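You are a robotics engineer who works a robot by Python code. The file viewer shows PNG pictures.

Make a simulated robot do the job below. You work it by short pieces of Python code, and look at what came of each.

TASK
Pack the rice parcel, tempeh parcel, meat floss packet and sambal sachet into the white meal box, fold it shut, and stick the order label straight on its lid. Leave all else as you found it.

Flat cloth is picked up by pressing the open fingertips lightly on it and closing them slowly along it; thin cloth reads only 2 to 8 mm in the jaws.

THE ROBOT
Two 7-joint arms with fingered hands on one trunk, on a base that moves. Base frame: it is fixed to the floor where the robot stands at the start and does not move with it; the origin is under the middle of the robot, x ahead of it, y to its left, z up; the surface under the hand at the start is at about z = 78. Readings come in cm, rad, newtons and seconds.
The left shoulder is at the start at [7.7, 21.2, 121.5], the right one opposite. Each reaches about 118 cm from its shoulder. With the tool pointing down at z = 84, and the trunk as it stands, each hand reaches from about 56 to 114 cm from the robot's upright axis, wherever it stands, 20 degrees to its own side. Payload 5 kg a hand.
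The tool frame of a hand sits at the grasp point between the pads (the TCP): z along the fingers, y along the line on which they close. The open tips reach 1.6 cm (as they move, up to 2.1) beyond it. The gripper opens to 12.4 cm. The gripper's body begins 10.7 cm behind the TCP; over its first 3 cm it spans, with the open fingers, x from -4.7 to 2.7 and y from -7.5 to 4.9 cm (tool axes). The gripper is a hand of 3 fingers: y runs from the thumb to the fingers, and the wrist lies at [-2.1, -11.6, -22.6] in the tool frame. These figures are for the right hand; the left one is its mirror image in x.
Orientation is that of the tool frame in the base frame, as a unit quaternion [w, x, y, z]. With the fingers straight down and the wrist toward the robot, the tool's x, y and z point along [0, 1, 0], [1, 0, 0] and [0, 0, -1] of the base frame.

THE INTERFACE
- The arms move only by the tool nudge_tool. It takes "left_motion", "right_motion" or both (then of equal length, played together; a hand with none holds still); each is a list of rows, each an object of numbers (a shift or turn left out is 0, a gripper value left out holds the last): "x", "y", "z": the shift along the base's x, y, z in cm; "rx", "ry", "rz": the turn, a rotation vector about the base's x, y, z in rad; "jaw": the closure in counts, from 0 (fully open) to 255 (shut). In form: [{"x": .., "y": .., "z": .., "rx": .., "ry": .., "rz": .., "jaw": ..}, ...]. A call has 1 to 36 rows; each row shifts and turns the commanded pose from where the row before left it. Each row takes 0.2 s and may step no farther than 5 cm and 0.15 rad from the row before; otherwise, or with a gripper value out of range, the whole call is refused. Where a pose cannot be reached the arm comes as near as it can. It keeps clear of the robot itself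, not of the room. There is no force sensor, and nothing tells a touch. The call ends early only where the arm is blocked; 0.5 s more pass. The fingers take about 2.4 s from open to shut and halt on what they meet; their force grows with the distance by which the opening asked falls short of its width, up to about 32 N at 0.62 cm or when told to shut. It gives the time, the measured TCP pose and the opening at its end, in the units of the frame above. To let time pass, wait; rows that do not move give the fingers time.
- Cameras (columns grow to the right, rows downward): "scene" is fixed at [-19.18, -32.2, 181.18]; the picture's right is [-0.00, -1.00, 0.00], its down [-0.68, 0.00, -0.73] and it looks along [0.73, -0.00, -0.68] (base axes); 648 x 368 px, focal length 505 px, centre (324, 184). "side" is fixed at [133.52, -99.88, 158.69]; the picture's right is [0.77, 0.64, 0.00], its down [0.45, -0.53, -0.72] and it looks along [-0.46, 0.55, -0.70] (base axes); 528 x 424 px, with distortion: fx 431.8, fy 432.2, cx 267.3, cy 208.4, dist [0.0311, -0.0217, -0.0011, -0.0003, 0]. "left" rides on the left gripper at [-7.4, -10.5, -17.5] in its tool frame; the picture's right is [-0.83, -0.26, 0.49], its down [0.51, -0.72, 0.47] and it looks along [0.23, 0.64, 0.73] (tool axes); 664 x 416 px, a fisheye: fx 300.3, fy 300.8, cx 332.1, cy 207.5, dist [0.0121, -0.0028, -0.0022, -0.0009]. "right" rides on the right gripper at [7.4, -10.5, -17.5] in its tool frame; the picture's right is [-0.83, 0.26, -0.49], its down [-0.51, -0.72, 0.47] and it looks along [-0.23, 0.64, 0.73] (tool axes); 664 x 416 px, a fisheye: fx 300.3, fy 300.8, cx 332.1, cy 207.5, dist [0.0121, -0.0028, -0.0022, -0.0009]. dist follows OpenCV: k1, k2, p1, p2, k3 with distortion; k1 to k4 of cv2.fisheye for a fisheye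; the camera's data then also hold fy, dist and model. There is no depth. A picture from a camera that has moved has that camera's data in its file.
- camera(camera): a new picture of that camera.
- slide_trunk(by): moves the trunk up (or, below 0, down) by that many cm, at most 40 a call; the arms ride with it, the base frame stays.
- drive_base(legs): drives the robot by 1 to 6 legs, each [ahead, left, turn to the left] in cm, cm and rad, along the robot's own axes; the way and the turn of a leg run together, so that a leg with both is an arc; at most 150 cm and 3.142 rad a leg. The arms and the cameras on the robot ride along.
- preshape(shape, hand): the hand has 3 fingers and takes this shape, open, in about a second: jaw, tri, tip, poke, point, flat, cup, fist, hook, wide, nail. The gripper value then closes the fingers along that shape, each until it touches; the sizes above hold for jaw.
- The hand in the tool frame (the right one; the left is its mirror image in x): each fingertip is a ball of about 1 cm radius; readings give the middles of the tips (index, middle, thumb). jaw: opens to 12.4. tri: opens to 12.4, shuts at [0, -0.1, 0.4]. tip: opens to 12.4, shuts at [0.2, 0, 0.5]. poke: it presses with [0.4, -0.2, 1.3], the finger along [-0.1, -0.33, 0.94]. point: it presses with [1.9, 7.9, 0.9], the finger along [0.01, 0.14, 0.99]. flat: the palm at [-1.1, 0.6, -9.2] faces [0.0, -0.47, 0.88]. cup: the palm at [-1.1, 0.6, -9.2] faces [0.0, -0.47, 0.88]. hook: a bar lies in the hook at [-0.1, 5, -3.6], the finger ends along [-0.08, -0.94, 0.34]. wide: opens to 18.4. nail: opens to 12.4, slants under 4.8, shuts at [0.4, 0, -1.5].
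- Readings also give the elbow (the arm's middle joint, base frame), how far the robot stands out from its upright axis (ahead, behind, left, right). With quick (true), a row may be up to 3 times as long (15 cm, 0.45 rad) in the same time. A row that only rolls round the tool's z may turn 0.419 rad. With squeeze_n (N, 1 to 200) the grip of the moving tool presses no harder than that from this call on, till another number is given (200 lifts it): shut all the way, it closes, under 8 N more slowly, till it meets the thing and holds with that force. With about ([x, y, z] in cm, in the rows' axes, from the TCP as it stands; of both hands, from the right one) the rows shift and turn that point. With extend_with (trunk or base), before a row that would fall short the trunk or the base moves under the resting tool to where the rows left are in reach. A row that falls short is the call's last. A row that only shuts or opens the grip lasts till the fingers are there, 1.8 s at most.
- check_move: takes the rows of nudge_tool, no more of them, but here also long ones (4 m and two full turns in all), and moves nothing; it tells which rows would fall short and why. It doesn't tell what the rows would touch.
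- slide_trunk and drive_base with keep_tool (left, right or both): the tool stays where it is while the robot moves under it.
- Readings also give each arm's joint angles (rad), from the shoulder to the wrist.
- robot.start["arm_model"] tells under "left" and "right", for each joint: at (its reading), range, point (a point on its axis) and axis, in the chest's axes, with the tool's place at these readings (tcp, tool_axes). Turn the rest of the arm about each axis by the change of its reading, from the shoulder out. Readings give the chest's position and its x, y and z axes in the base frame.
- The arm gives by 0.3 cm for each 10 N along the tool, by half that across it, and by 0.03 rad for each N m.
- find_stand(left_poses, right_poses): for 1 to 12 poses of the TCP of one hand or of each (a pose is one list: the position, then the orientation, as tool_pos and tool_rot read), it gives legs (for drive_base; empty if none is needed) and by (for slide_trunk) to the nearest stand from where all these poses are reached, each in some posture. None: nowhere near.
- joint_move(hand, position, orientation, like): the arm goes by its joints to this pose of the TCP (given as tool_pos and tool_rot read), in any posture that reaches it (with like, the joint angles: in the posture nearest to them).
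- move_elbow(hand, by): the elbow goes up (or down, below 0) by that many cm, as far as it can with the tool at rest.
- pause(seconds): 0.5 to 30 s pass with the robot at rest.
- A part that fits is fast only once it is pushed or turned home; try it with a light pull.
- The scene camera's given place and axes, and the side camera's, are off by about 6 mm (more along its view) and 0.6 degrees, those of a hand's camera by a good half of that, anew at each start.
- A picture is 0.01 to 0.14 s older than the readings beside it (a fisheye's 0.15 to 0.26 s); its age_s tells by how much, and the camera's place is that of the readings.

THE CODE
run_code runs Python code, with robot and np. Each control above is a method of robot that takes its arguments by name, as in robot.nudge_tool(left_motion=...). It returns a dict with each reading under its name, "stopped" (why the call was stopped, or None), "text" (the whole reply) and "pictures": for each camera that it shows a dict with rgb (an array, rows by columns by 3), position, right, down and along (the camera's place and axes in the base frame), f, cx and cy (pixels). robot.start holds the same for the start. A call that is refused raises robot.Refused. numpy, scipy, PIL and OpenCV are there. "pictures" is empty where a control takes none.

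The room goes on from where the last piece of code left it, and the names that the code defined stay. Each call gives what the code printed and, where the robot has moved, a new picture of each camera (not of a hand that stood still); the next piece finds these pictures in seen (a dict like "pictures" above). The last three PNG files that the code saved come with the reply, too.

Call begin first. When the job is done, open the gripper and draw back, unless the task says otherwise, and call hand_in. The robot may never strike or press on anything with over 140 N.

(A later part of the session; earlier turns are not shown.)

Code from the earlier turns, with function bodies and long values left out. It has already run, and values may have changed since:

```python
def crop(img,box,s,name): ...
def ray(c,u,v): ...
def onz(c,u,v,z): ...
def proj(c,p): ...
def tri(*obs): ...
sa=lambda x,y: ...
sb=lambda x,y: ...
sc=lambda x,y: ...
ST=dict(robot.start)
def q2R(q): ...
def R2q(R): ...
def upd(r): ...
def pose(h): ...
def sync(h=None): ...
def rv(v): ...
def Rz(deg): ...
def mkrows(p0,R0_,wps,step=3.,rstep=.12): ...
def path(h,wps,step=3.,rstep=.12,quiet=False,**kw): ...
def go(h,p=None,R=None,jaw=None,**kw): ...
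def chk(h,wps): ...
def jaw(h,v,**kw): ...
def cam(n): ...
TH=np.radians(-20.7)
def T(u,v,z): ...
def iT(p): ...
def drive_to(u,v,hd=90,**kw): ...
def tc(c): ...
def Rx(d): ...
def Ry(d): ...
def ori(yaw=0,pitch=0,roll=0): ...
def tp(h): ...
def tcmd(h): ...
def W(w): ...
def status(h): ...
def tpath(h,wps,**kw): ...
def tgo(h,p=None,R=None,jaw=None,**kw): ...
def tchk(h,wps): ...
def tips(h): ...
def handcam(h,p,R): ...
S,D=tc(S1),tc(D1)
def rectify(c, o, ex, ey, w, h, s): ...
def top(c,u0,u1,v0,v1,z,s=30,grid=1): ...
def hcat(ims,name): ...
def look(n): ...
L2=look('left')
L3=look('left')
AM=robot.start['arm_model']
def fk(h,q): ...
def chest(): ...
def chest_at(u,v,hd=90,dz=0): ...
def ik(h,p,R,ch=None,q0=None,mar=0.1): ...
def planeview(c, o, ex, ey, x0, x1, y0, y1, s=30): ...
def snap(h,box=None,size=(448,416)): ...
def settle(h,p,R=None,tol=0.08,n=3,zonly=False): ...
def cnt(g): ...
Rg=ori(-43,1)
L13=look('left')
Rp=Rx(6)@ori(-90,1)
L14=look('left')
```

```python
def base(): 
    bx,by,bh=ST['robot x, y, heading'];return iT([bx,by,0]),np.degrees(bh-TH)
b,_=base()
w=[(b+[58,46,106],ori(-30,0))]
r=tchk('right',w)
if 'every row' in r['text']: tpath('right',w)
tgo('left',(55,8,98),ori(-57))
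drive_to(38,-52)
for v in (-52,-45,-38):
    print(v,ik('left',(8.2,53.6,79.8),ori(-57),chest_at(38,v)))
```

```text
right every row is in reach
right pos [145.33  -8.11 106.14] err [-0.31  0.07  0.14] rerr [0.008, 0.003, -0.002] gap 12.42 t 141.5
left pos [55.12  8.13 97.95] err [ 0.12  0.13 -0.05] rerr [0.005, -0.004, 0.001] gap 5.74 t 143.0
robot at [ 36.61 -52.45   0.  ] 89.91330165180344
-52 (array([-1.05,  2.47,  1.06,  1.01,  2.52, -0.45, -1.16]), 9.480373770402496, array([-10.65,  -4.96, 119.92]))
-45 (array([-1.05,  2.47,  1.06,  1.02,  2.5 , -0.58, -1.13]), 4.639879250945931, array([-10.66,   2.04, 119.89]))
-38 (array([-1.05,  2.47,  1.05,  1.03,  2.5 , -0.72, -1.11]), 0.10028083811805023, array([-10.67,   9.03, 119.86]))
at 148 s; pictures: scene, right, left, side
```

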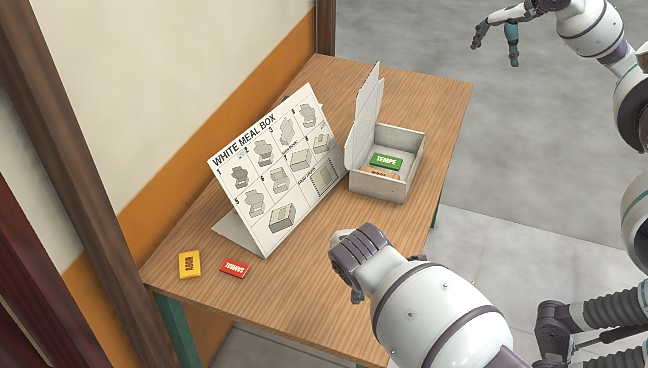

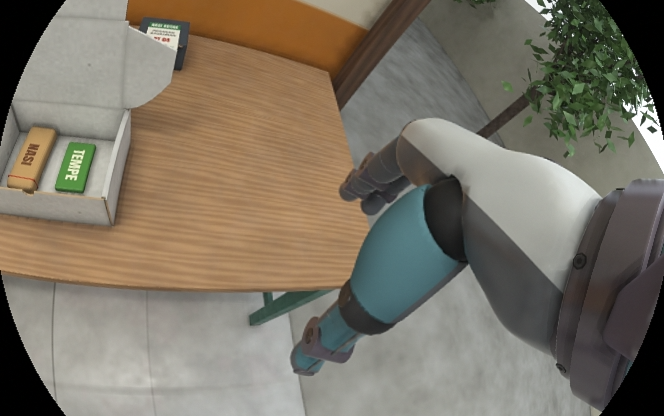

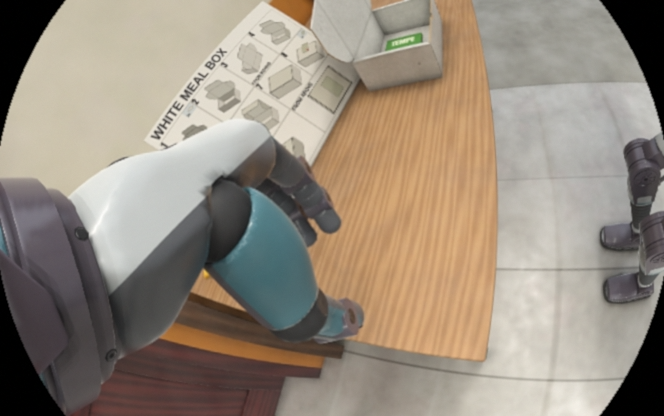

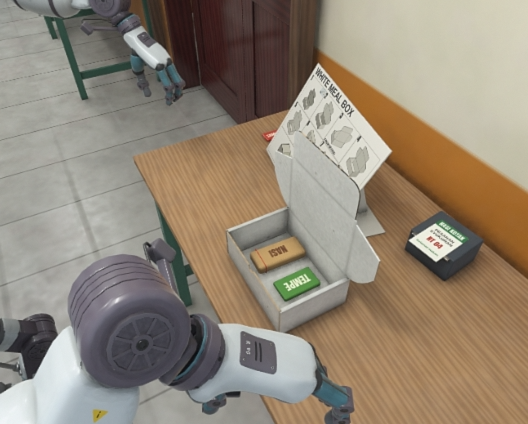

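```python
def ikm(h,p,R,ch=None,n=8,mar=0.1):
    rng=np.random.default_rng(0);rg=np.array(AM[h]['range']);out=[]
    seeds=[ST[h+'_joint angles'],[0.5,1.2,0.3,1.5,1.3,-1.3,0],[-0.5,2,0.6,1.8,2,-.6,-1],[1,0.5,-0.7,1.8,1,-1.3,0],[0.8,1.8,0,1,1.5,-0.8,0]]+[rng.uniform(rg[:,0],rg[:,1]) for i in range(n-5)]
    for s in seeds:
        q,e,el=ik(h,p,R,ch,s,mar)
        if e<0.05: out.append((q,el,float(np.min(np.minimum(q-rg[:,0],rg[:,1]-q)))))
    return sorted(out,key=lambda x:-x[2])
for u,v in [(38,-45),(38,-38),(30,-40),(20,-40)]:
    print(u,v,[(q.round(2).tolist(),el.round().tolist(),round(m,2)) for q,el,m in ikm('left',(8.2,53.6,79.8),ori(-57),chest_at(u,v))[:3]])
hcat([top(c,-20,20,40,75,78.1,11) for c in (S,L2,L3)],'a.png')
```

```text
38 -45 [([1.64, 0.37, -0.6, 0.55, 1.27, -1.26, -1.12], [1.0, 5.0, 105.0], 0.51), ([1.65, 0.38, -0.64, 0.55, 1.3, -1.25, -1.12], [1.0, 5.0, 105.0], 0.51), ([1.61, 0.33, -0.39, 0.55, 1.07, -1.32, -1.14], [3.0, 5.0, 104.0], 0.51)]
38 -38 [([1.47, 0.58, -0.71, 1.02, 1.38, -1.24, -0.88], [-8.0, 5.0, 100.0], 0.77), ([1.45, 0.56, -0.63, 1.02, 1.31, -1.28, -0.89], [-7.0, 5.0, 99.0], 0.73), ([1.4, 0.49, -0.47, 1.02, 1.18, -1.35, -0.91], [-4.0, 5.0, 97.0], 0.65)]
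30 -40 [([1.51, 0.49, -0.76, 1.0, 1.32, -1.2, -0.8], [-11.0, 6.0, 100.0], 0.8), ([1.48, 0.46, -0.68, 1.0, 1.26, -1.24, -0.81], [-10.0, 6.0, 99.0], 0.77), ([1.43, 0.4, -0.51, 1.0, 1.12, -1.32, -0.84], [-8.0, 5.0, 97.0], 0.69)]
20 -40 [([1.54, 0.41, -0.87, 1.04, 1.29, -1.14, -0.65], [-18.0, 7.0, 100.0], 0.81), ([1.49, 0.37, -0.75, 1.04, 1.19, -1.2, -0.67], [-16.0, 7.0, 98.0], 0.77), ([1.44, 0.31, -0.58, 1.04, 1.06, -1.28, -0.71], [-14.0, 7.0, 96.0], 0.71)]
at 148 s; pictures: a.png
```

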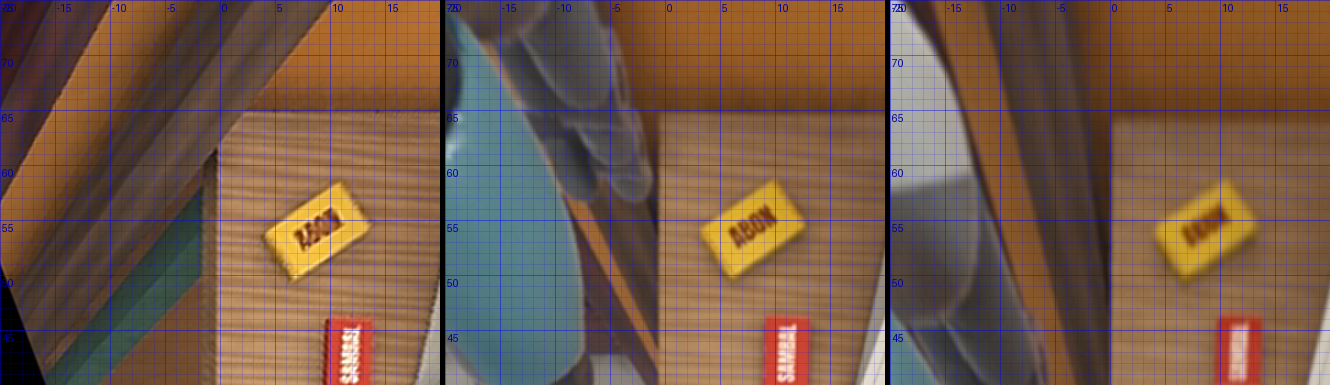

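```python
drive_to(35,-41)
Rg=ori(-57,1)
w=[((5,35,95),Rg),((8.2,53.4,90),Rg),((8.2,53.4,79.8),Rg)]
r=tchk('left',w)
print(ST['left_joint angles'],tp('left')[0])
```

```text
robot at [ 35.22 -41.12   0.  ] 89.85600587229037
left every row is in reach
[-0.482, 1.801, 0.887, 2.03, 1.92, -0.813, -0.478] [ 2.2  21.21 97.98]
at 150 s; pictures: scene, right, left, side
```

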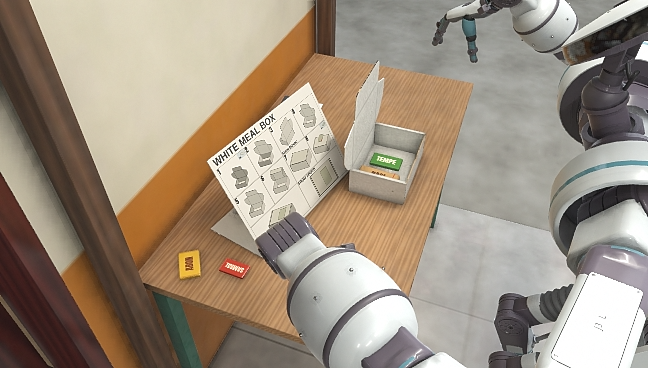

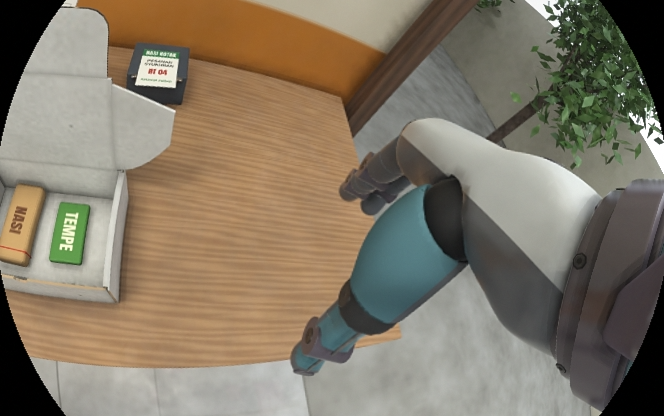

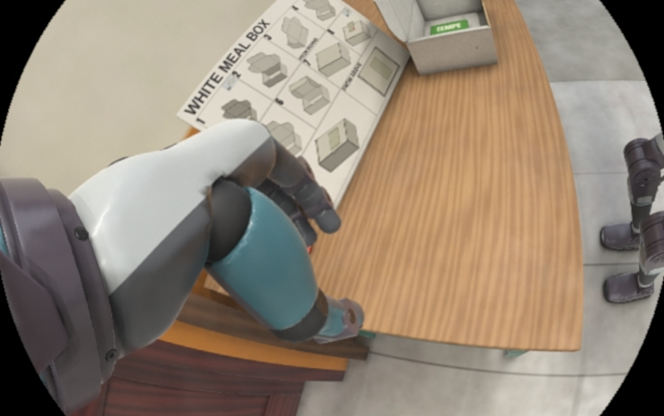

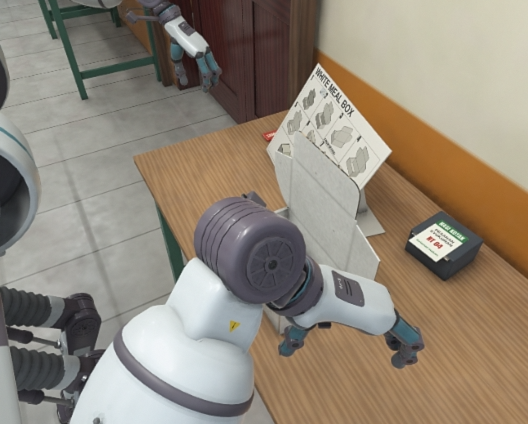

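```python
tpath('left',[((5,35,93),Rg,cnt(9.8)),((8.0,51,86),Rg)],step=2.5)
print(ST['left_joint angles'],iT(ST['left_elbow']))
L15=look('left')
hcat([top(c,0,18,37,61,79.3,28) for c in (L15,L2)],'a.png');print(tips('left'))
```

```text
left pos [ 7.99 51.07 85.85] err [-0.01  0.07 -0.15] rerr [0.0, -0.001, -0.002] gap 9.66 t 153.2
[-1.019, 2.45, 1.141, 1.08, 2.368, -0.77, -0.974] [-13.88   5.82 121.84]
[[13.42 53.56 85.43]
 [12.21 55.62 85.52]
 [ 2.92 47.75 85.49]]
at 153 s; pictures: scene, left, side, a.png
```

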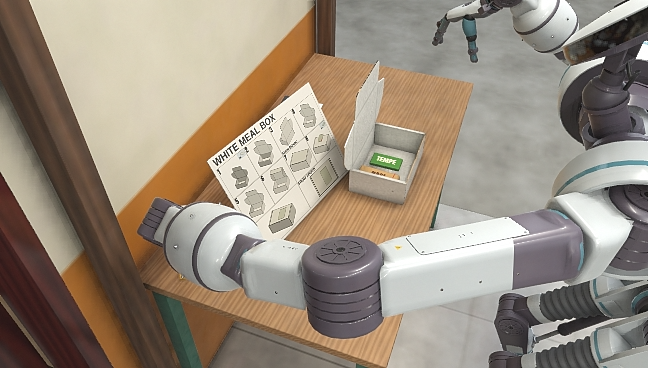

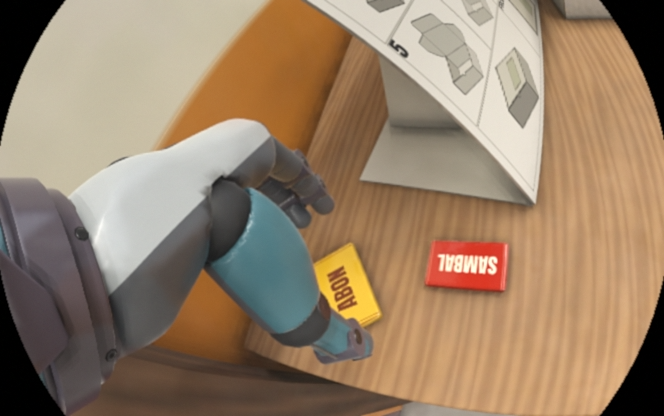

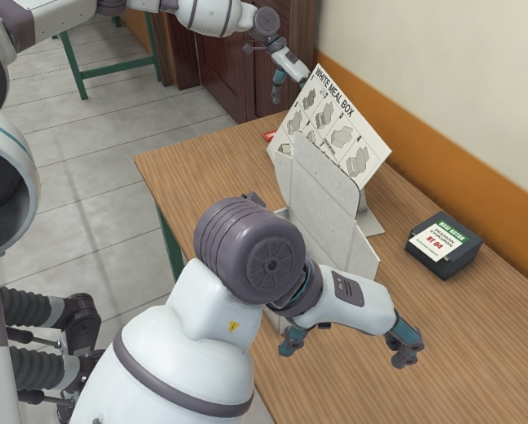

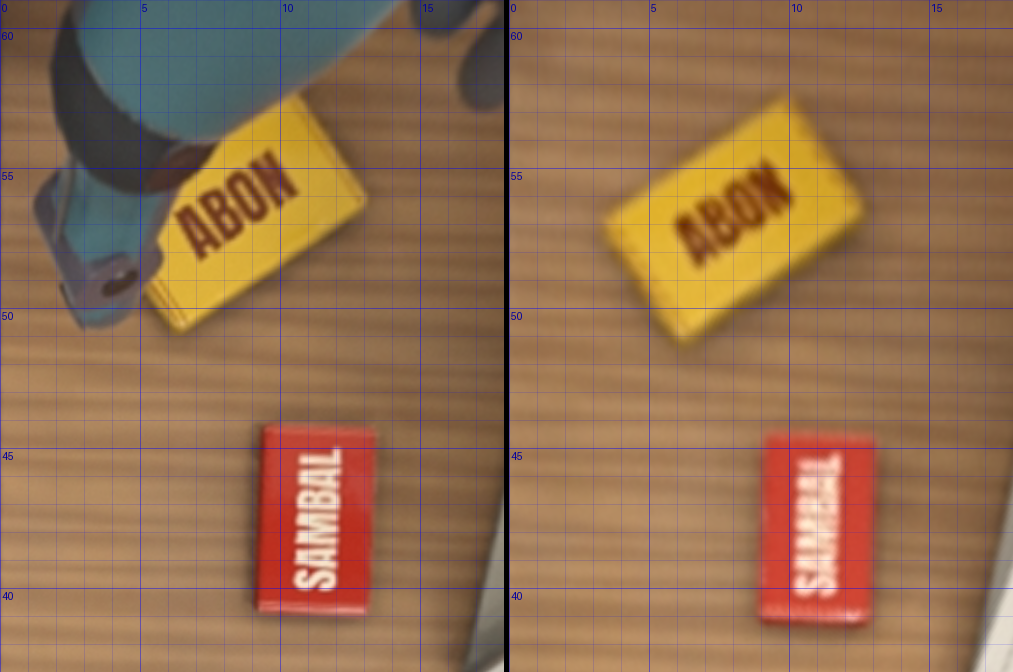

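```python
Rg=ori(-55,0.6)
tgo('left',(8.45,53.4,83),Rg,step=1.5)
tgo('left',(8.45,53.4,80.3),Rg,step=1)
settle('left',(8.45,53.45,79.8))
print(tips('left'))
ims=[snap('left')]
for g in (8.8,8.0,7.5):
    jaw('left',cnt(g),squeeze_n=10);upd(robot.pause(seconds=0.5));print(tips('left').round(2).tolist(),ST['left_finger_gap'])
ims.append(snap('left'))
if ST['left_finger_gap']>7.65:
    tgo('left',tcmd('left')[0]+[0,0,2.4],step=0.8);ims.append(snap('left'))
hcat(ims,'a.png')
```

```text
left pos [ 8.43 53.34 82.92] err [-0.02 -0.06 -0.08] rerr [-0.007, -0.002, -0.0] gap 9.66 t 154.3
left pos [ 8.54 53.52 80.18] err [ 0.09  0.12 -0.12] rerr [-0.007, -0.002, -0.001] gap 9.66 t 155.2
left settled [ 8.35 53.52 79.86] cmd [ 8.33 53.44 79.86]
[[13.69 56.19 79.38]
 [12.4  58.21 79.46]
 [ 3.4  50.02 79.56]]
left gap 8.4 [[-0.77, 5.21, 0.51], [1.58, 5.4, 0.54], [-0.01, -4.99, 0.44]]
[[13.14, 55.88, 79.42], [11.87, 57.9, 79.39], [3.85, 50.34, 79.46]] 8.84
left gap 7.83 [[-0.82, 4.96, 0.53], [1.6, 5.08, 0.53], [-0.04, -4.94, 0.37]]
[[12.76, 55.35, 79.43], [11.47, 57.24, 79.42], [4.59, 50.67, 79.45]] 7.39
left gap 7.5 [[-0.8, 4.7, 0.52], [1.49, 4.73, 0.52], [0.11, -4.72, 0.38]]
[[12.84, 55.49, 79.48], [11.46, 57.24, 79.38], [4.51, 50.61, 79.5]] 7.53
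at 161 s; pictures: scene, left, side, a.png
```

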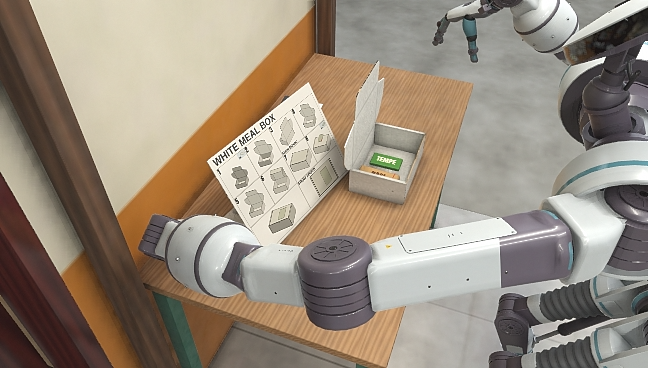

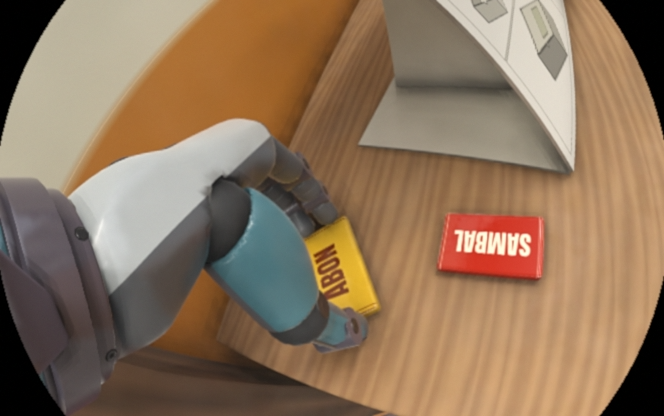

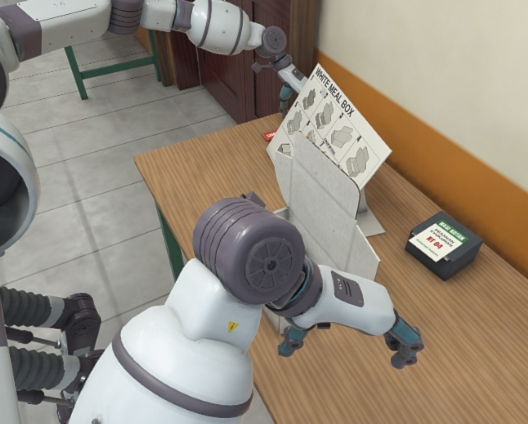

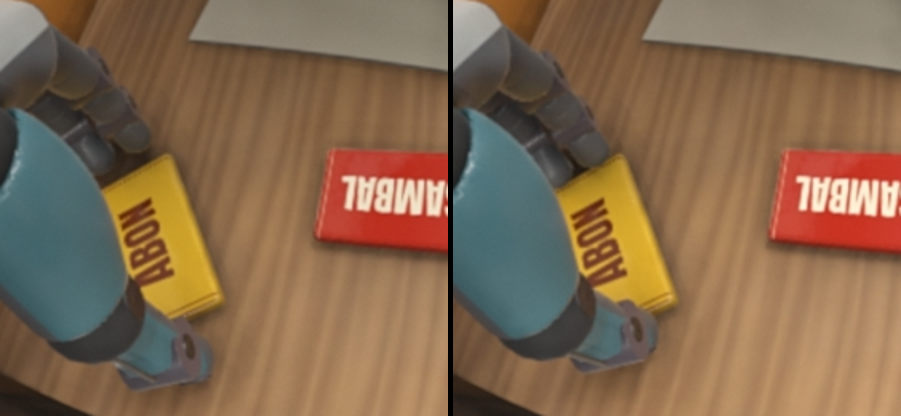

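```python
jaw('left',cnt(8.5))
settle('left',(8.45,53.5,79.66),tol=0.05,zonly=True)
print(tips('left'))
for g in (7.6,7.1):
    jaw('left',cnt(g),squeeze_n=8);upd(robot.pause(seconds=0.5));print(tips('left').round(2).tolist(),ST['left_finger_gap'])
ims=[snap('left')]
if ST['left_finger_gap']>7.25:
    tgo('left',tcmd('left')[0]+[0,0,2.4],step=0.8);ims.append(snap('left'))
hcat(ims,'a.png')
```

```text
left gap 8.42 [[-0.87, 5.18, 0.49], [1.64, 5.19, 0.48], [-0.02, -5.31, 0.42]]
left settled [ 8.36 53.51 79.65] cmd [ 8.33 53.44 79.72]
[[13.11 55.76 79.21]
 [11.68 57.82 79.2 ]
 [ 4.02 50.45 79.19]]
left gap 7.83 [[-0.76, 4.86, 0.47], [1.59, 5.04, 0.5], [0.01, -5.01, 0.3]]
[[12.8, 55.67, 79.25], [11.6, 57.7, 79.21], [4.26, 50.65, 79.34]] 7.81
left gap 7.81 [[-0.76, 4.86, 0.47], [1.59, 5.04, 0.5], [0.01, -5.01, 0.3]]
[[12.79, 55.67, 79.25], [11.59, 57.7, 79.21], [4.25, 50.65, 79.34]] 7.81
left pos [ 8.25 53.42 82.08] err [-0.08 -0.01 -0.04] rerr [-0.005, -0.0, -0.001] gap 7.04 t 165.6
at 166 s; pictures: scene, left, side, a.png
```

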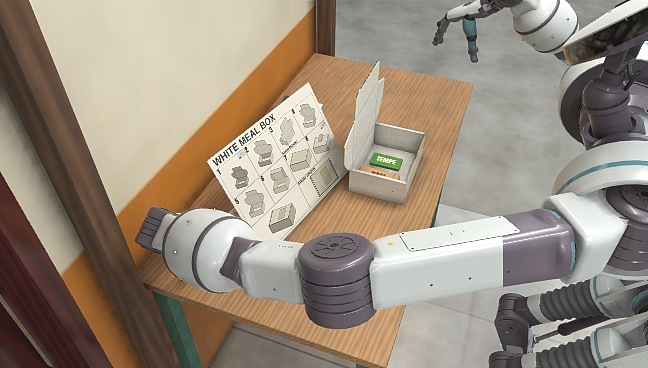

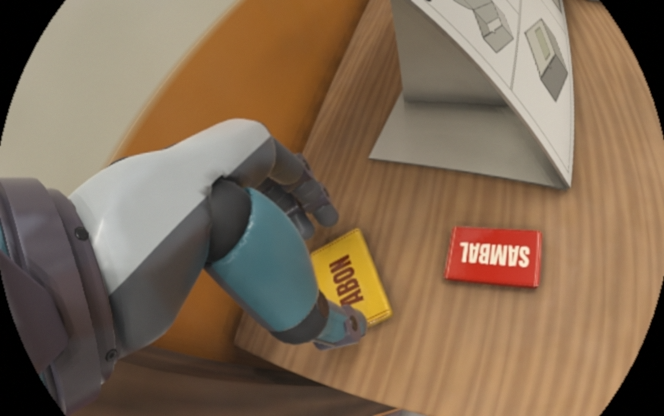

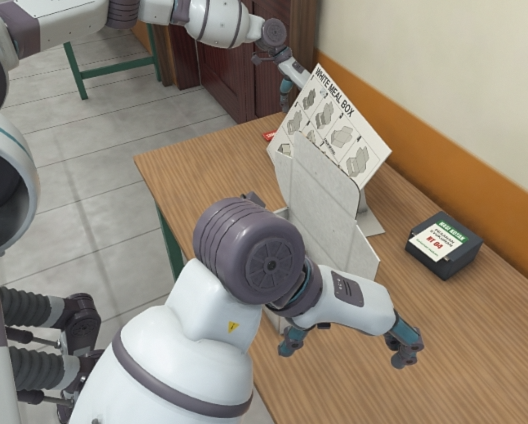

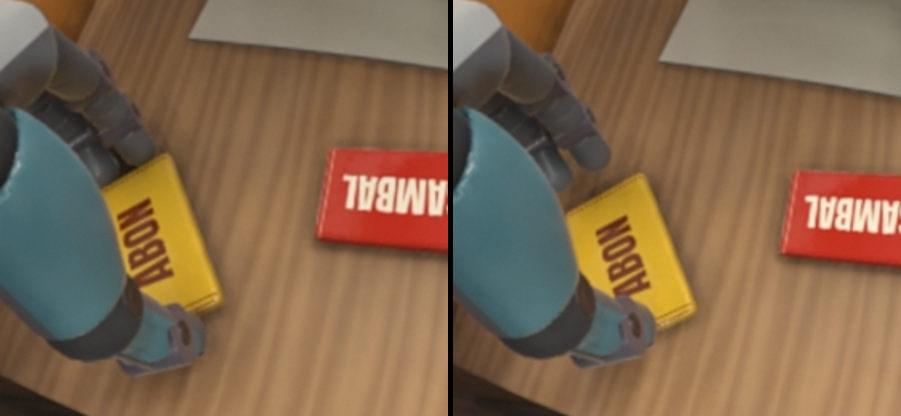

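```python
tgo('left',(8.45,53.4,83),Rg)
jaw('left',cnt(0.6),squeeze_n=200)
def probe(h,u,v,z0,z1,R=None,dz=0.25,thr=0.25):
    for z in np.arange(z0,z1,-dz):
        tgo(h,(u,v,z),R,quiet=True);p,_=tp(h)
        print(round(z,2),p,round(p[2]-z,2),tips(h)[:,2])
        if p[2]-z>thr: break
probe('left',8.45,53.4,81.3,79.6,Rg)
tgo('left',(8.45,53.4,84),Rg)
```

```text
left pos [ 8.42 53.49 83.08] err [-0.03  0.09  0.08] rerr [-0.007, -0.002, -0.001] gap 7.07 t 166.3
left gap 0.73 [[-0.78, 0.79, 0.3], [1.61, 1.09, 0.48], [-0.08, -0.85, 0.21]]
81.3 [ 8.29 53.4  81.37] 0.07 [80.85 80.83 81.08]
81.05 [ 8.37 53.43 80.98] -0.07 [80.46 80.44 80.69]
80.8 [ 8.43 53.4  80.81] 0.01 [80.29 80.27 80.52]
80.55 [ 8.4  53.46 80.59] 0.04 [80.07 80.05 80.3 ]
80.3 [ 8.38 53.47 80.56] 0.26 [80.04 80.02 80.27]
left pos [ 8.47 53.57 83.86] err [ 0.02  0.17 -0.14] rerr [-0.005, -0.0, -0.001] gap 0.57 t 171.7
at 172 s; pictures: scene, left, side
```

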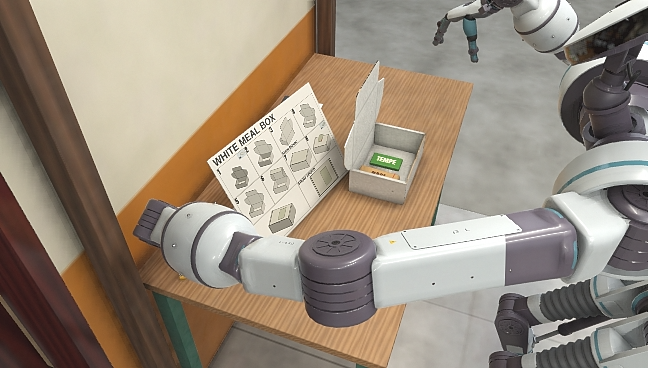

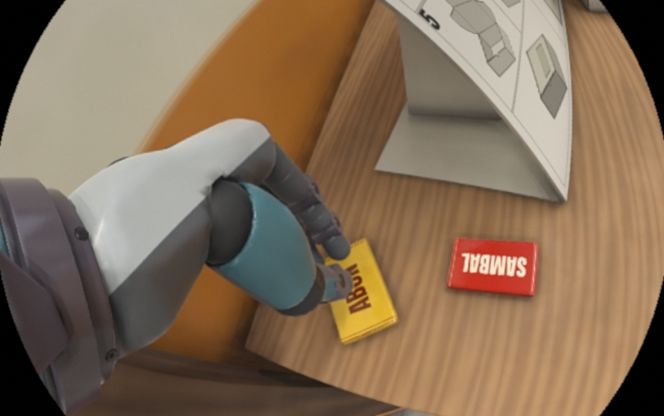

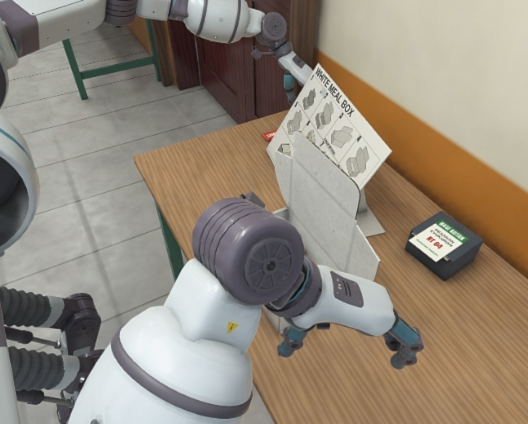

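```python
jaw('left',cnt(9.0))
L16=look('left')
Rg=ori(-55,1.5)
tgo('left',(8.4,53.45,80.3),Rg,step=1)
settle('left',(8.4,53.5,79.58),tol=0.05,zonly=True)
print(tips('left'))
for g in (8.2,7.2):
    jaw('left',cnt(g),squeeze_n=12);upd(robot.pause(seconds=0.5));print(tips('left').round(2).tolist(),ST['left_finger_gap'])
ims=[snap('left')]
if ST['left_finger_gap']>7.35:
    tgo('left',tcmd('left')[0]+[0,0,1.5],step=0.4);ims.append(snap('left'))
hcat(ims+[top(L16,2,16,47,60,79,30)],'a.png')
```

```text
left gap 8.97 [[-0.91, 5.41, 0.51], [1.55, 5.41, 0.4], [-0.01, -5.62, 0.35]]
left pos [ 8.34 53.46 80.01] err [-0.06  0.01 -0.29] rerr [-0.001, -0.002, -0.0] gap 9.04 t 174.7
left settled [ 8.28 53.48 79.61] cmd [ 8.4  53.45 79.77]
[[13.15 55.92 79.25]
 [11.83 57.86 79.36]
 [ 3.7  50.25 79.1 ]]
left gap 8.24 [[-0.95, 5.09, 0.55], [1.64, 5.05, 0.45], [0.06, -5.16, 0.37]]
[[13.02, 55.62, 79.23], [11.5, 57.71, 79.32], [4.05, 50.55, 79.11]] 8.25
left gap 7.91 [[-0.86, 4.89, 0.43], [1.62, 4.86, 0.42], [0.06, -5.19, 0.28]]
[[12.8, 55.56, 79.35], [11.45, 57.63, 79.29], [4.12, 50.56, 79.27]] 7.82
left pos [ 8.33 53.55 81.21] err [-0.07  0.1  -0.06] rerr [0.001, -0.002, -0.001] gap 7.16 t 179.8
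at 180 s; pictures: scene, left, side, a.png
```

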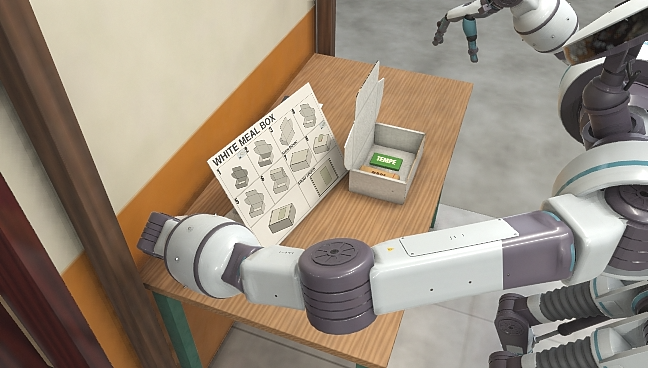

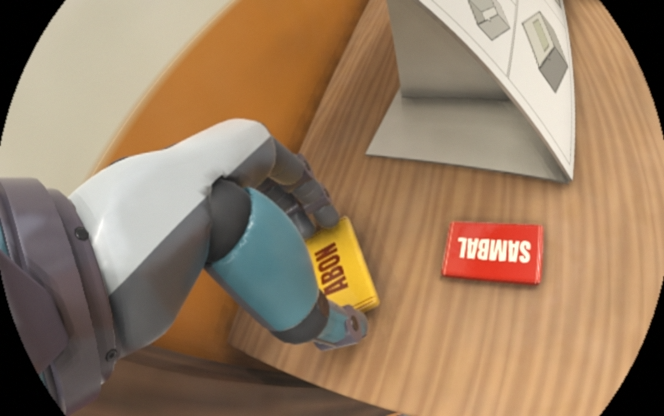

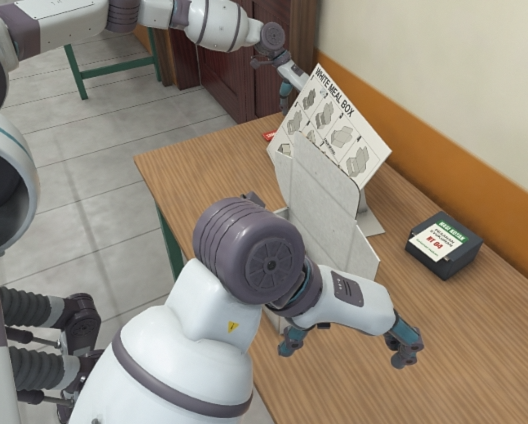

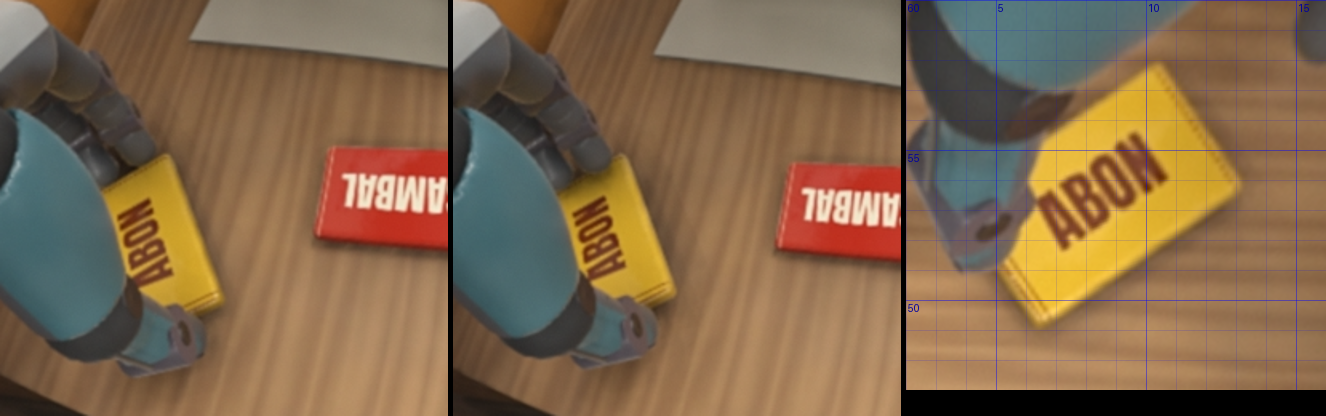

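```python
tgo('left',tcmd('left')[0]+[0,0,-0.7],step=0.4)
jaw('left',cnt(9.0))
tgo('left',(8.4,53.45,81.5))
L16=look('left')
hcat([snap('left'),top(L16,2,16,47,60,79,30)],'a.png')
```

```text
left pos [ 8.43 53.59 80.47] err [ 0.03  0.14 -0.1 ] rerr [0.001, -0.002, -0.001] gap 7.14 t 180.7
left gap 9.12 [[-0.88, 5.37, 0.55], [1.56, 5.52, 0.52], [-0.04, -5.54, 0.4]]
left pos [ 8.25 53.53 81.38] err [-0.15  0.08 -0.12] rerr [0.001, -0.002, -0.001] gap 9.13 t 182.6
at 183 s; pictures: scene, left, side, a.png
```

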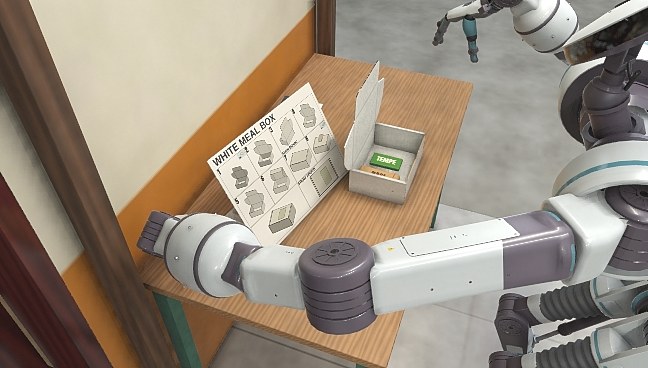

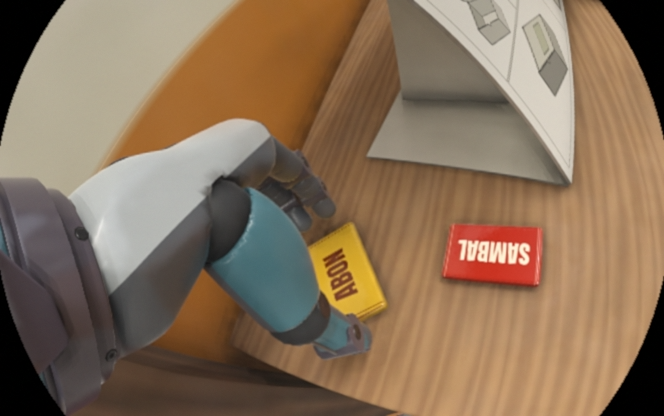

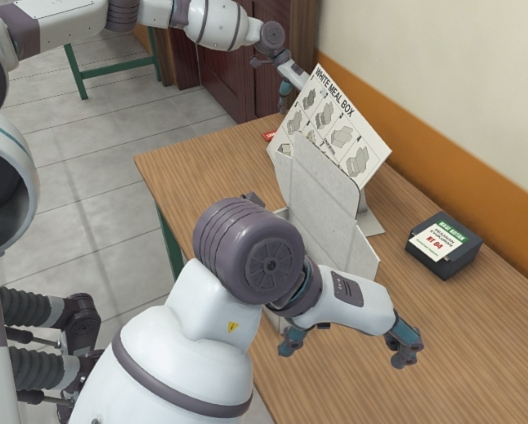

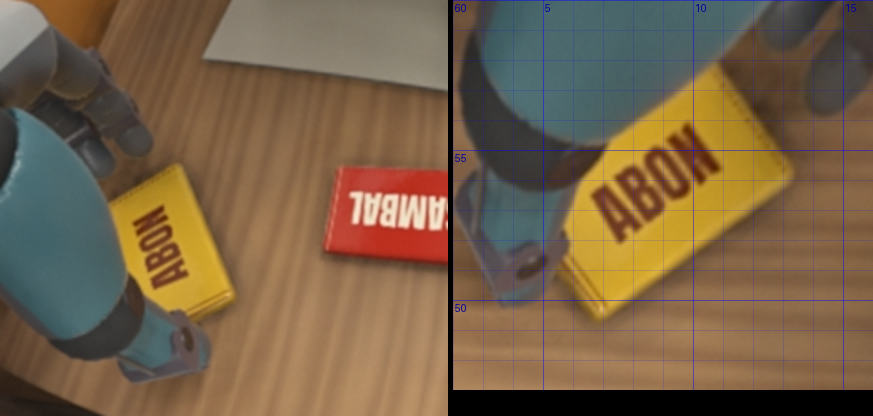

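```python
Rg=ori(-54.5,0.8)
probe('left',8.8,53.7,80.0,79.1,Rg,dz=0.15,thr=0.17)
for g in (8.2,7.3):
    jaw('left',cnt(g),squeeze_n=8);upd(robot.pause(seconds=0.5));print(tips('left').round(2).tolist(),ST['left_finger_gap'])
ims=[snap('left')]
if ST['left_finger_gap']>7.45:
    tgo('left',tcmd('left')[0]+[0,0,1.7],step=0.3);ims.append(snap('left'))
hcat(ims,'a.png')
```

```text
80.0 [ 8.75 53.88 79.78] -0.22 [79.28 79.33 79.33]
79.85 [ 8.77 53.87 79.75] -0.1 [79.25 79.3  79.3 ]
79.7 [ 8.6  53.76 79.49] -0.21 [78.99 79.04 79.04]
79.55 [ 8.63 53.78 79.47] -0.08 [78.99 79.03 79.  ]
79.4 [ 8.59 53.87 79.59] 0.19 [79.07 79.18 79.16]
left gap 8.05 [[-0.85, 4.92, 0.51], [1.64, 4.91, 0.46], [-0.03, -5.17, 0.47]]
[[13.33, 55.87, 79.01], [11.88, 57.9, 79.07], [4.42, 50.79, 79.12]] 7.98
left gap 7.96 [[-0.85, 4.92, 0.51], [1.64, 4.91, 0.46], [0.05, -5.19, 0.37]]
[[13.31, 55.94, 79.17], [11.86, 57.96, 79.23], [4.54, 50.82, 79.21]] 7.9
left pos [ 8.74 53.8  81.05] err [-0.06  0.1  -0.05] rerr [0.003, -0.0, 0.001] gap 7.87 t 190.4
at 190 s; pictures: scene, left, side, a.png
```

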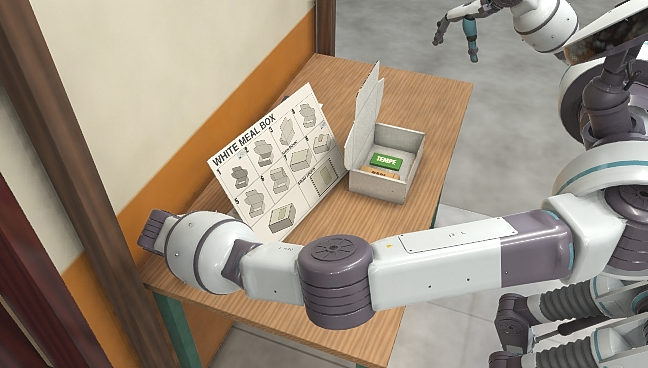

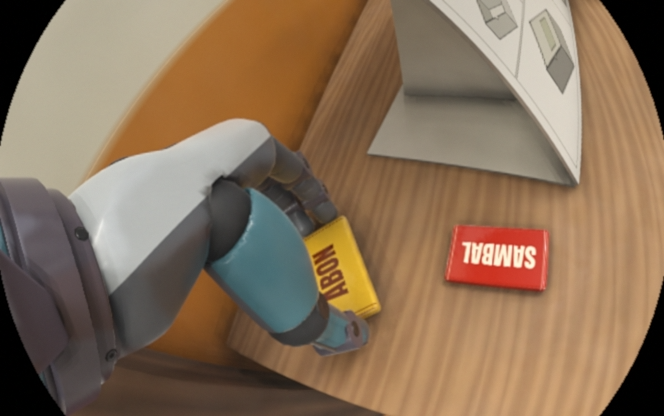

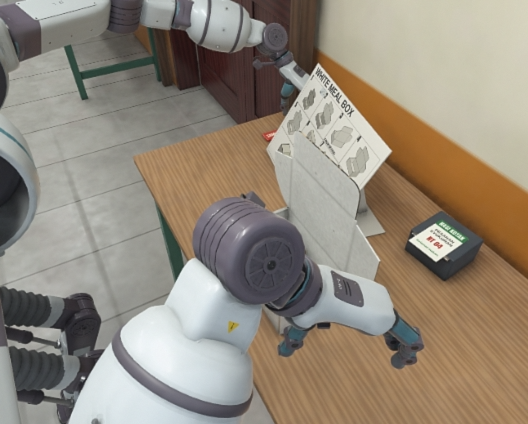

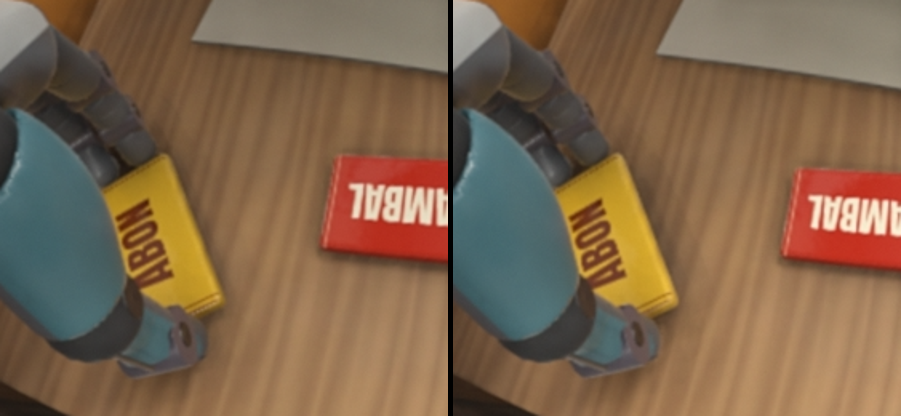

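```python
Rq=ori(-8,0.8)
w=[((8.8,53.5,83.5),Rg),((8.8,34,83.5),Rg),((12,25,83),Rq),((12,25,79.7),Rq)]
r=tchk('left',w)
if 'every row' in r['text']:
    tpath('left',w[:3],step=1.5,rstep=.05)
    print(ST['left_joint angles'],iT(ST['left_elbow']))
    if ST['left_finger_gap']>7.6:
        tgo('left',(12,25,79.8),Rq,step=0.8)
        jaw('left',cnt(9.2))
        tgo('left',(12,25,86),Rq)
```

```text
left every row is in reach
left pos [11.85 25.38 83.01] err [-0.15  0.38  0.01] rerr [0.001, -0.002, -0.0] gap 7.8 t 197.7
[-0.86, 2.094, 0.932, 2.154, 0.661, -0.862, 1.386] [-25.76  -6.69 125.  ]
left pos [12.03 25.23 79.84] err [0.03 0.23 0.04] rerr [0.001, -0.0, -0.002] gap 7.83 t 198.9
left gap 9.05 [[-0.74, 5.56, 0.48], [1.64, 5.5, 0.42], [-0.05, -5.73, 0.36]]
left pos [11.84 25.17 86.03] err [-0.16  0.17  0.03] rerr [0.001, -0.0, -0.002] gap 9.05 t 201.2
at 201 s; pictures: scene, left, side
```

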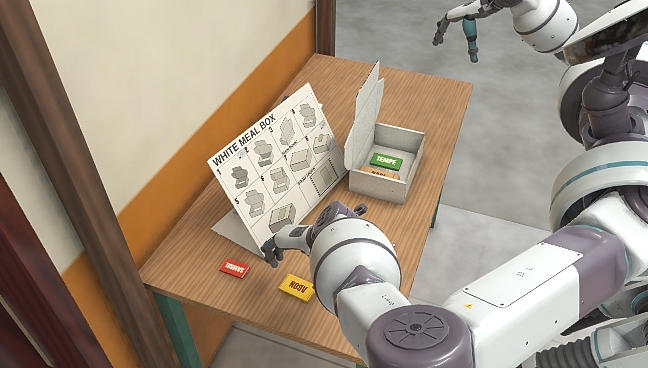

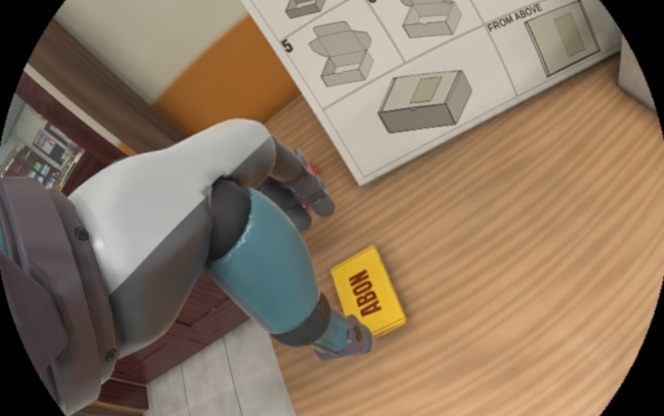

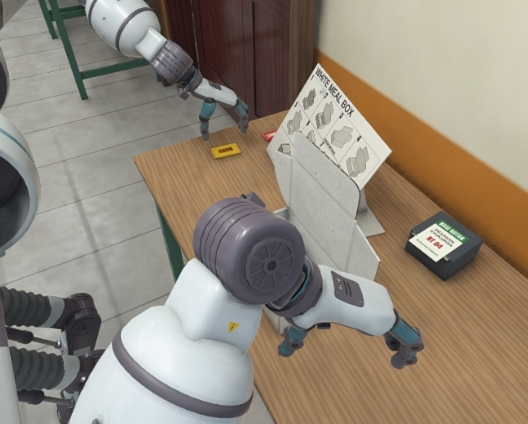

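```python
L17=look('left')
Rg=ori(-98,0.8)
w=[((12,25,88),Rg,cnt(6.3)),((12,25,79.6),Rg)]
r=tchk('left',w)
if 'every row' in r['text']:
    tpath('left',[w[0],((12,24,85),Rg)])
    print(ST['left_joint angles'],iT(ST['left_elbow']))
L18=look('left')
hcat([top(c,5,19,18,32,79,36) for c in (L17,L18)],'a.png')
```

```text
left every row is in reach
left pos [11.84 24.09 84.83] err [-0.16  0.09 -0.17] rerr [0.001, -0.001, 0.005] gap 6.29 t 204.9
[-0.881, 2.15, 1.023, 1.765, 2.302, -0.885, -1.349] [-24.08  -4.45 124.49]
at 205 s; pictures: scene, left, side, a.png
```

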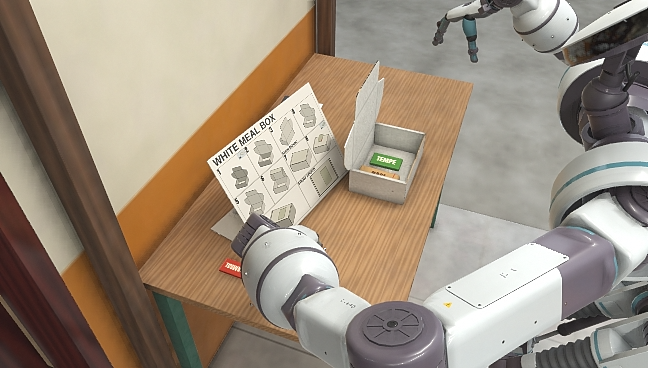

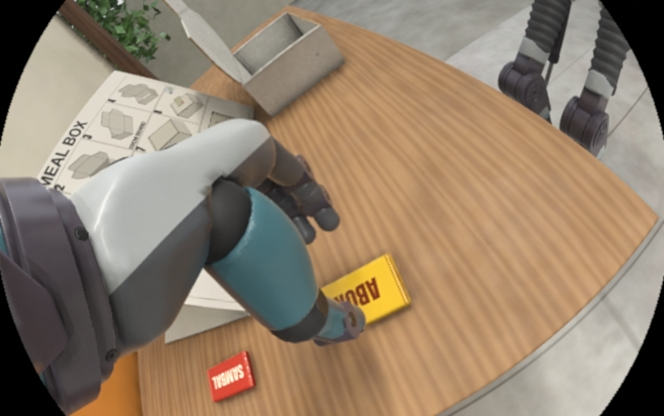

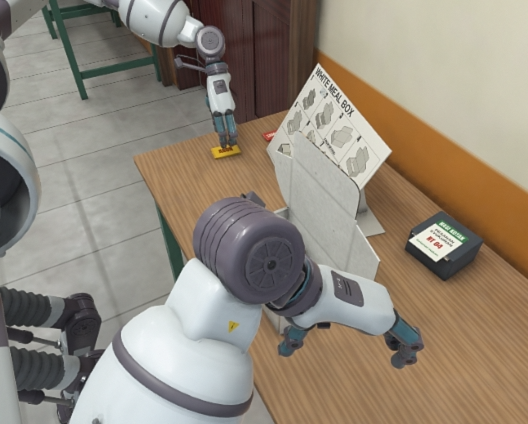

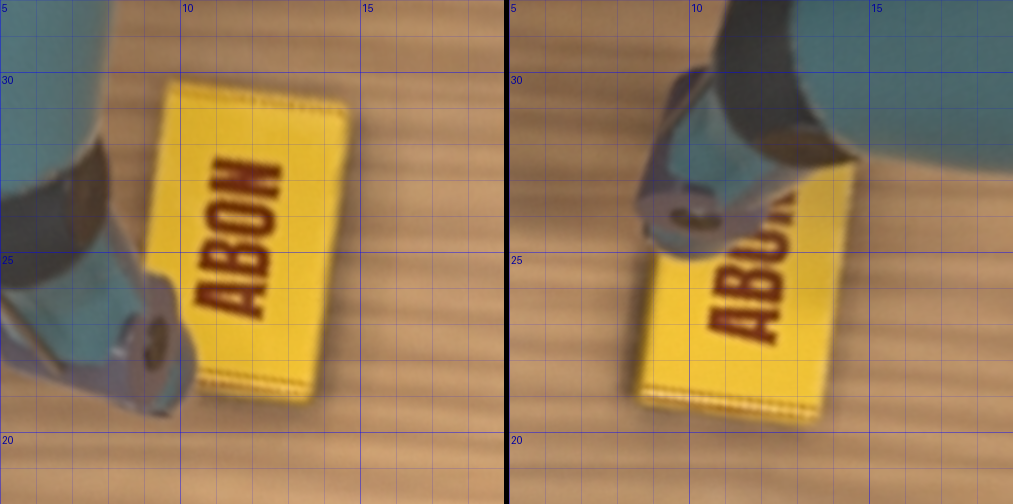

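```python
jaw('left',cnt(6.8))
tgo('left',(11.6,24.9,80.6),Rg,step=1.5)
probe('left',11.6,24.9,79.85,79.1,Rg,dz=0.15,thr=0.12)
for g in (5.5,4.3):
    jaw('left',cnt(g),squeeze_n=8);upd(robot.pause(seconds=0.5));print(tips('left').round(2).tolist(),ST['left_finger_gap'])
ims=[snap('left')]
if ST['left_finger_gap']>4.5:
    tgo('left',tcmd('left')[0]+[0,0,1.8],step=0.3);ims.append(snap('left'))
hcat(ims,'a.png')
```

```text
left gap 6.68 [[-0.8, 4.31, 0.52], [1.65, 4.43, 0.48], [-0.04, -4.45, 0.38]]
left pos [11.51 25.02 80.44] err [-0.09  0.12 -0.16] rerr [0.0, 0.002, 0.007] gap 6.69 t 206.6
79.85 [11.63 25.13 79.71] -0.14 [79.24 79.28 79.28]
79.7 [11.64 25.09 79.47] -0.23 [79.   79.04 79.04]
79.55 [11.67 25.1  79.45] -0.1 [78.97 79.02 79.03]
79.4 [11.66 25.09 79.43] 0.03 [78.93 78.98 79.15]
79.25 [11.67 25.19 79.51] 0.26 [79.01 79.07 79.1 ]
left gap 6.13 [[-0.77, 3.9, 0.42], [1.47, 3.77, 0.52], [0.06, -4.34, 0.22]]
[[14.71, 23.81, 79.08], [15.12, 26.13, 79.26], [7.49, 25.59, 79.33]] 5.49
left gap 4.82 [[-0.84, 3.04, 0.55], [1.47, 3.29, 0.44], [-0.04, -3.53, 0.29]]
[[14.32, 23.82, 79.05], [14.71, 26.14, 79.08], [7.92, 25.49, 79.28]] 4.74
left pos [11.56 25.08 81.08] err [-0.04  0.18  0.03] rerr [0.002, 0.001, 0.007] gap 4.07 t 212.8
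at 213 s; pictures: scene, left, side, a.png
```

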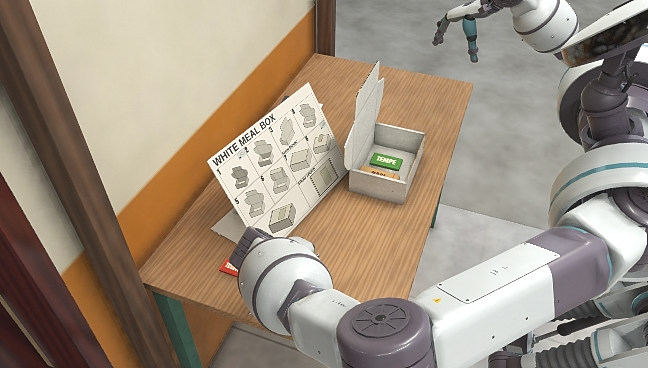

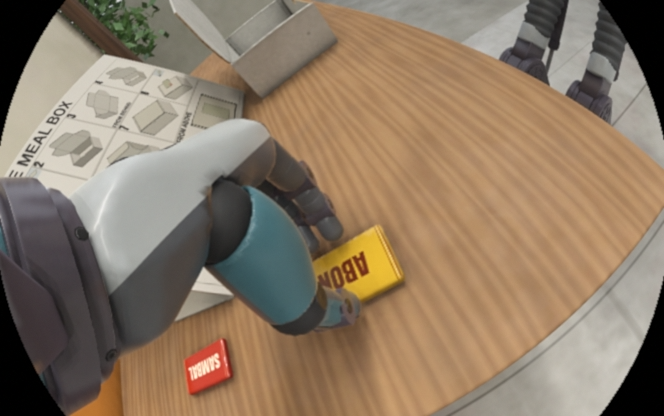

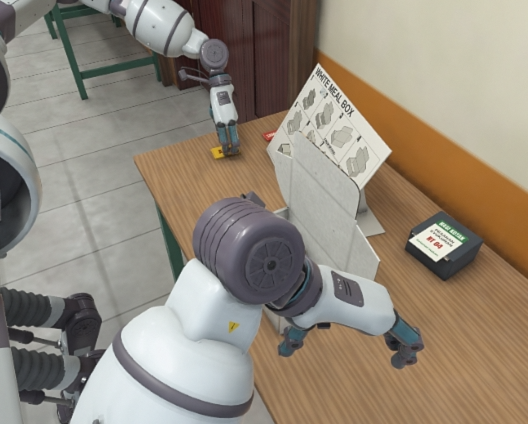

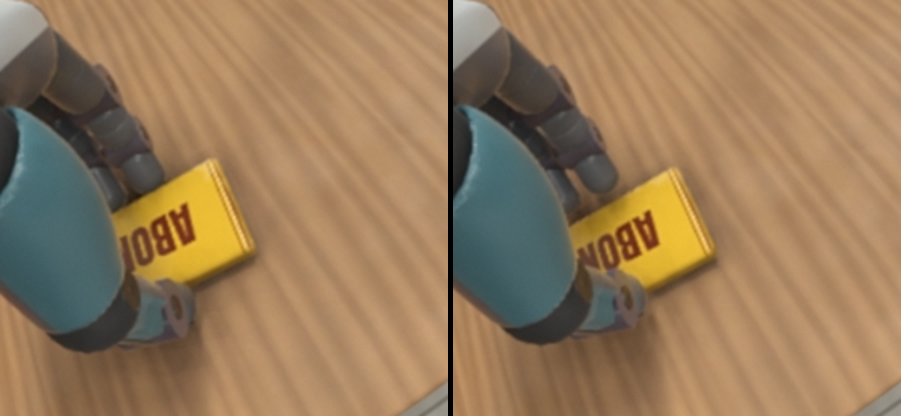

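```python
jaw('left',cnt(6.2))
Rg=ori(-98,2.6)
tgo('left',(11.45,24.9,80.3),Rg,step=1)
probe('left',11.45,24.9,79.7,79.1,Rg,dz=0.15,thr=0.0)
for g in (5.3,4.3):
    jaw('left',cnt(g),squeeze_n=8);upd(robot.pause(seconds=0.5));print(tips('left').round(2).tolist(),ST['left_finger_gap'])
ims=[snap('left')]
if ST['left_finger_gap']>4.5:
    tgo('left',tcmd('left')[0]+[0,0,1.8],step=0.3);ims.append(snap('left'))
hcat(ims,'a.png')
```

```text
left gap 5.87 [[-0.79, 3.97, 0.51], [1.51, 4.1, 0.52], [-0.02, -4.18, 0.37]]
left pos [11.34 25.13 80.17] err [-0.11  0.23 -0.13] rerr [-0.002, -0.0, 0.005] gap 5.87 t 214.5
79.7 [11.28 25.04 79.84] 0.14 [79.49 79.49 79.3 ]
left gap 5.11 [[-0.73, 3.61, 0.51], [1.55, 3.62, 0.54], [-0.01, -3.62, 0.29]]
[[14.89, 23.82, 79.45], [15.21, 26.08, 79.42], [7.57, 25.52, 79.39]] 5.34
left gap 4.56 [[-0.76, 3.04, 0.45], [1.59, 3.09, 0.4], [-0.03, -3.62, 0.4]]
[[14.11, 24.0, 79.56], [14.51, 26.3, 79.51], [8.06, 25.61, 79.37]] 4.43
at 218 s; pictures: scene, left, side, a.png
```

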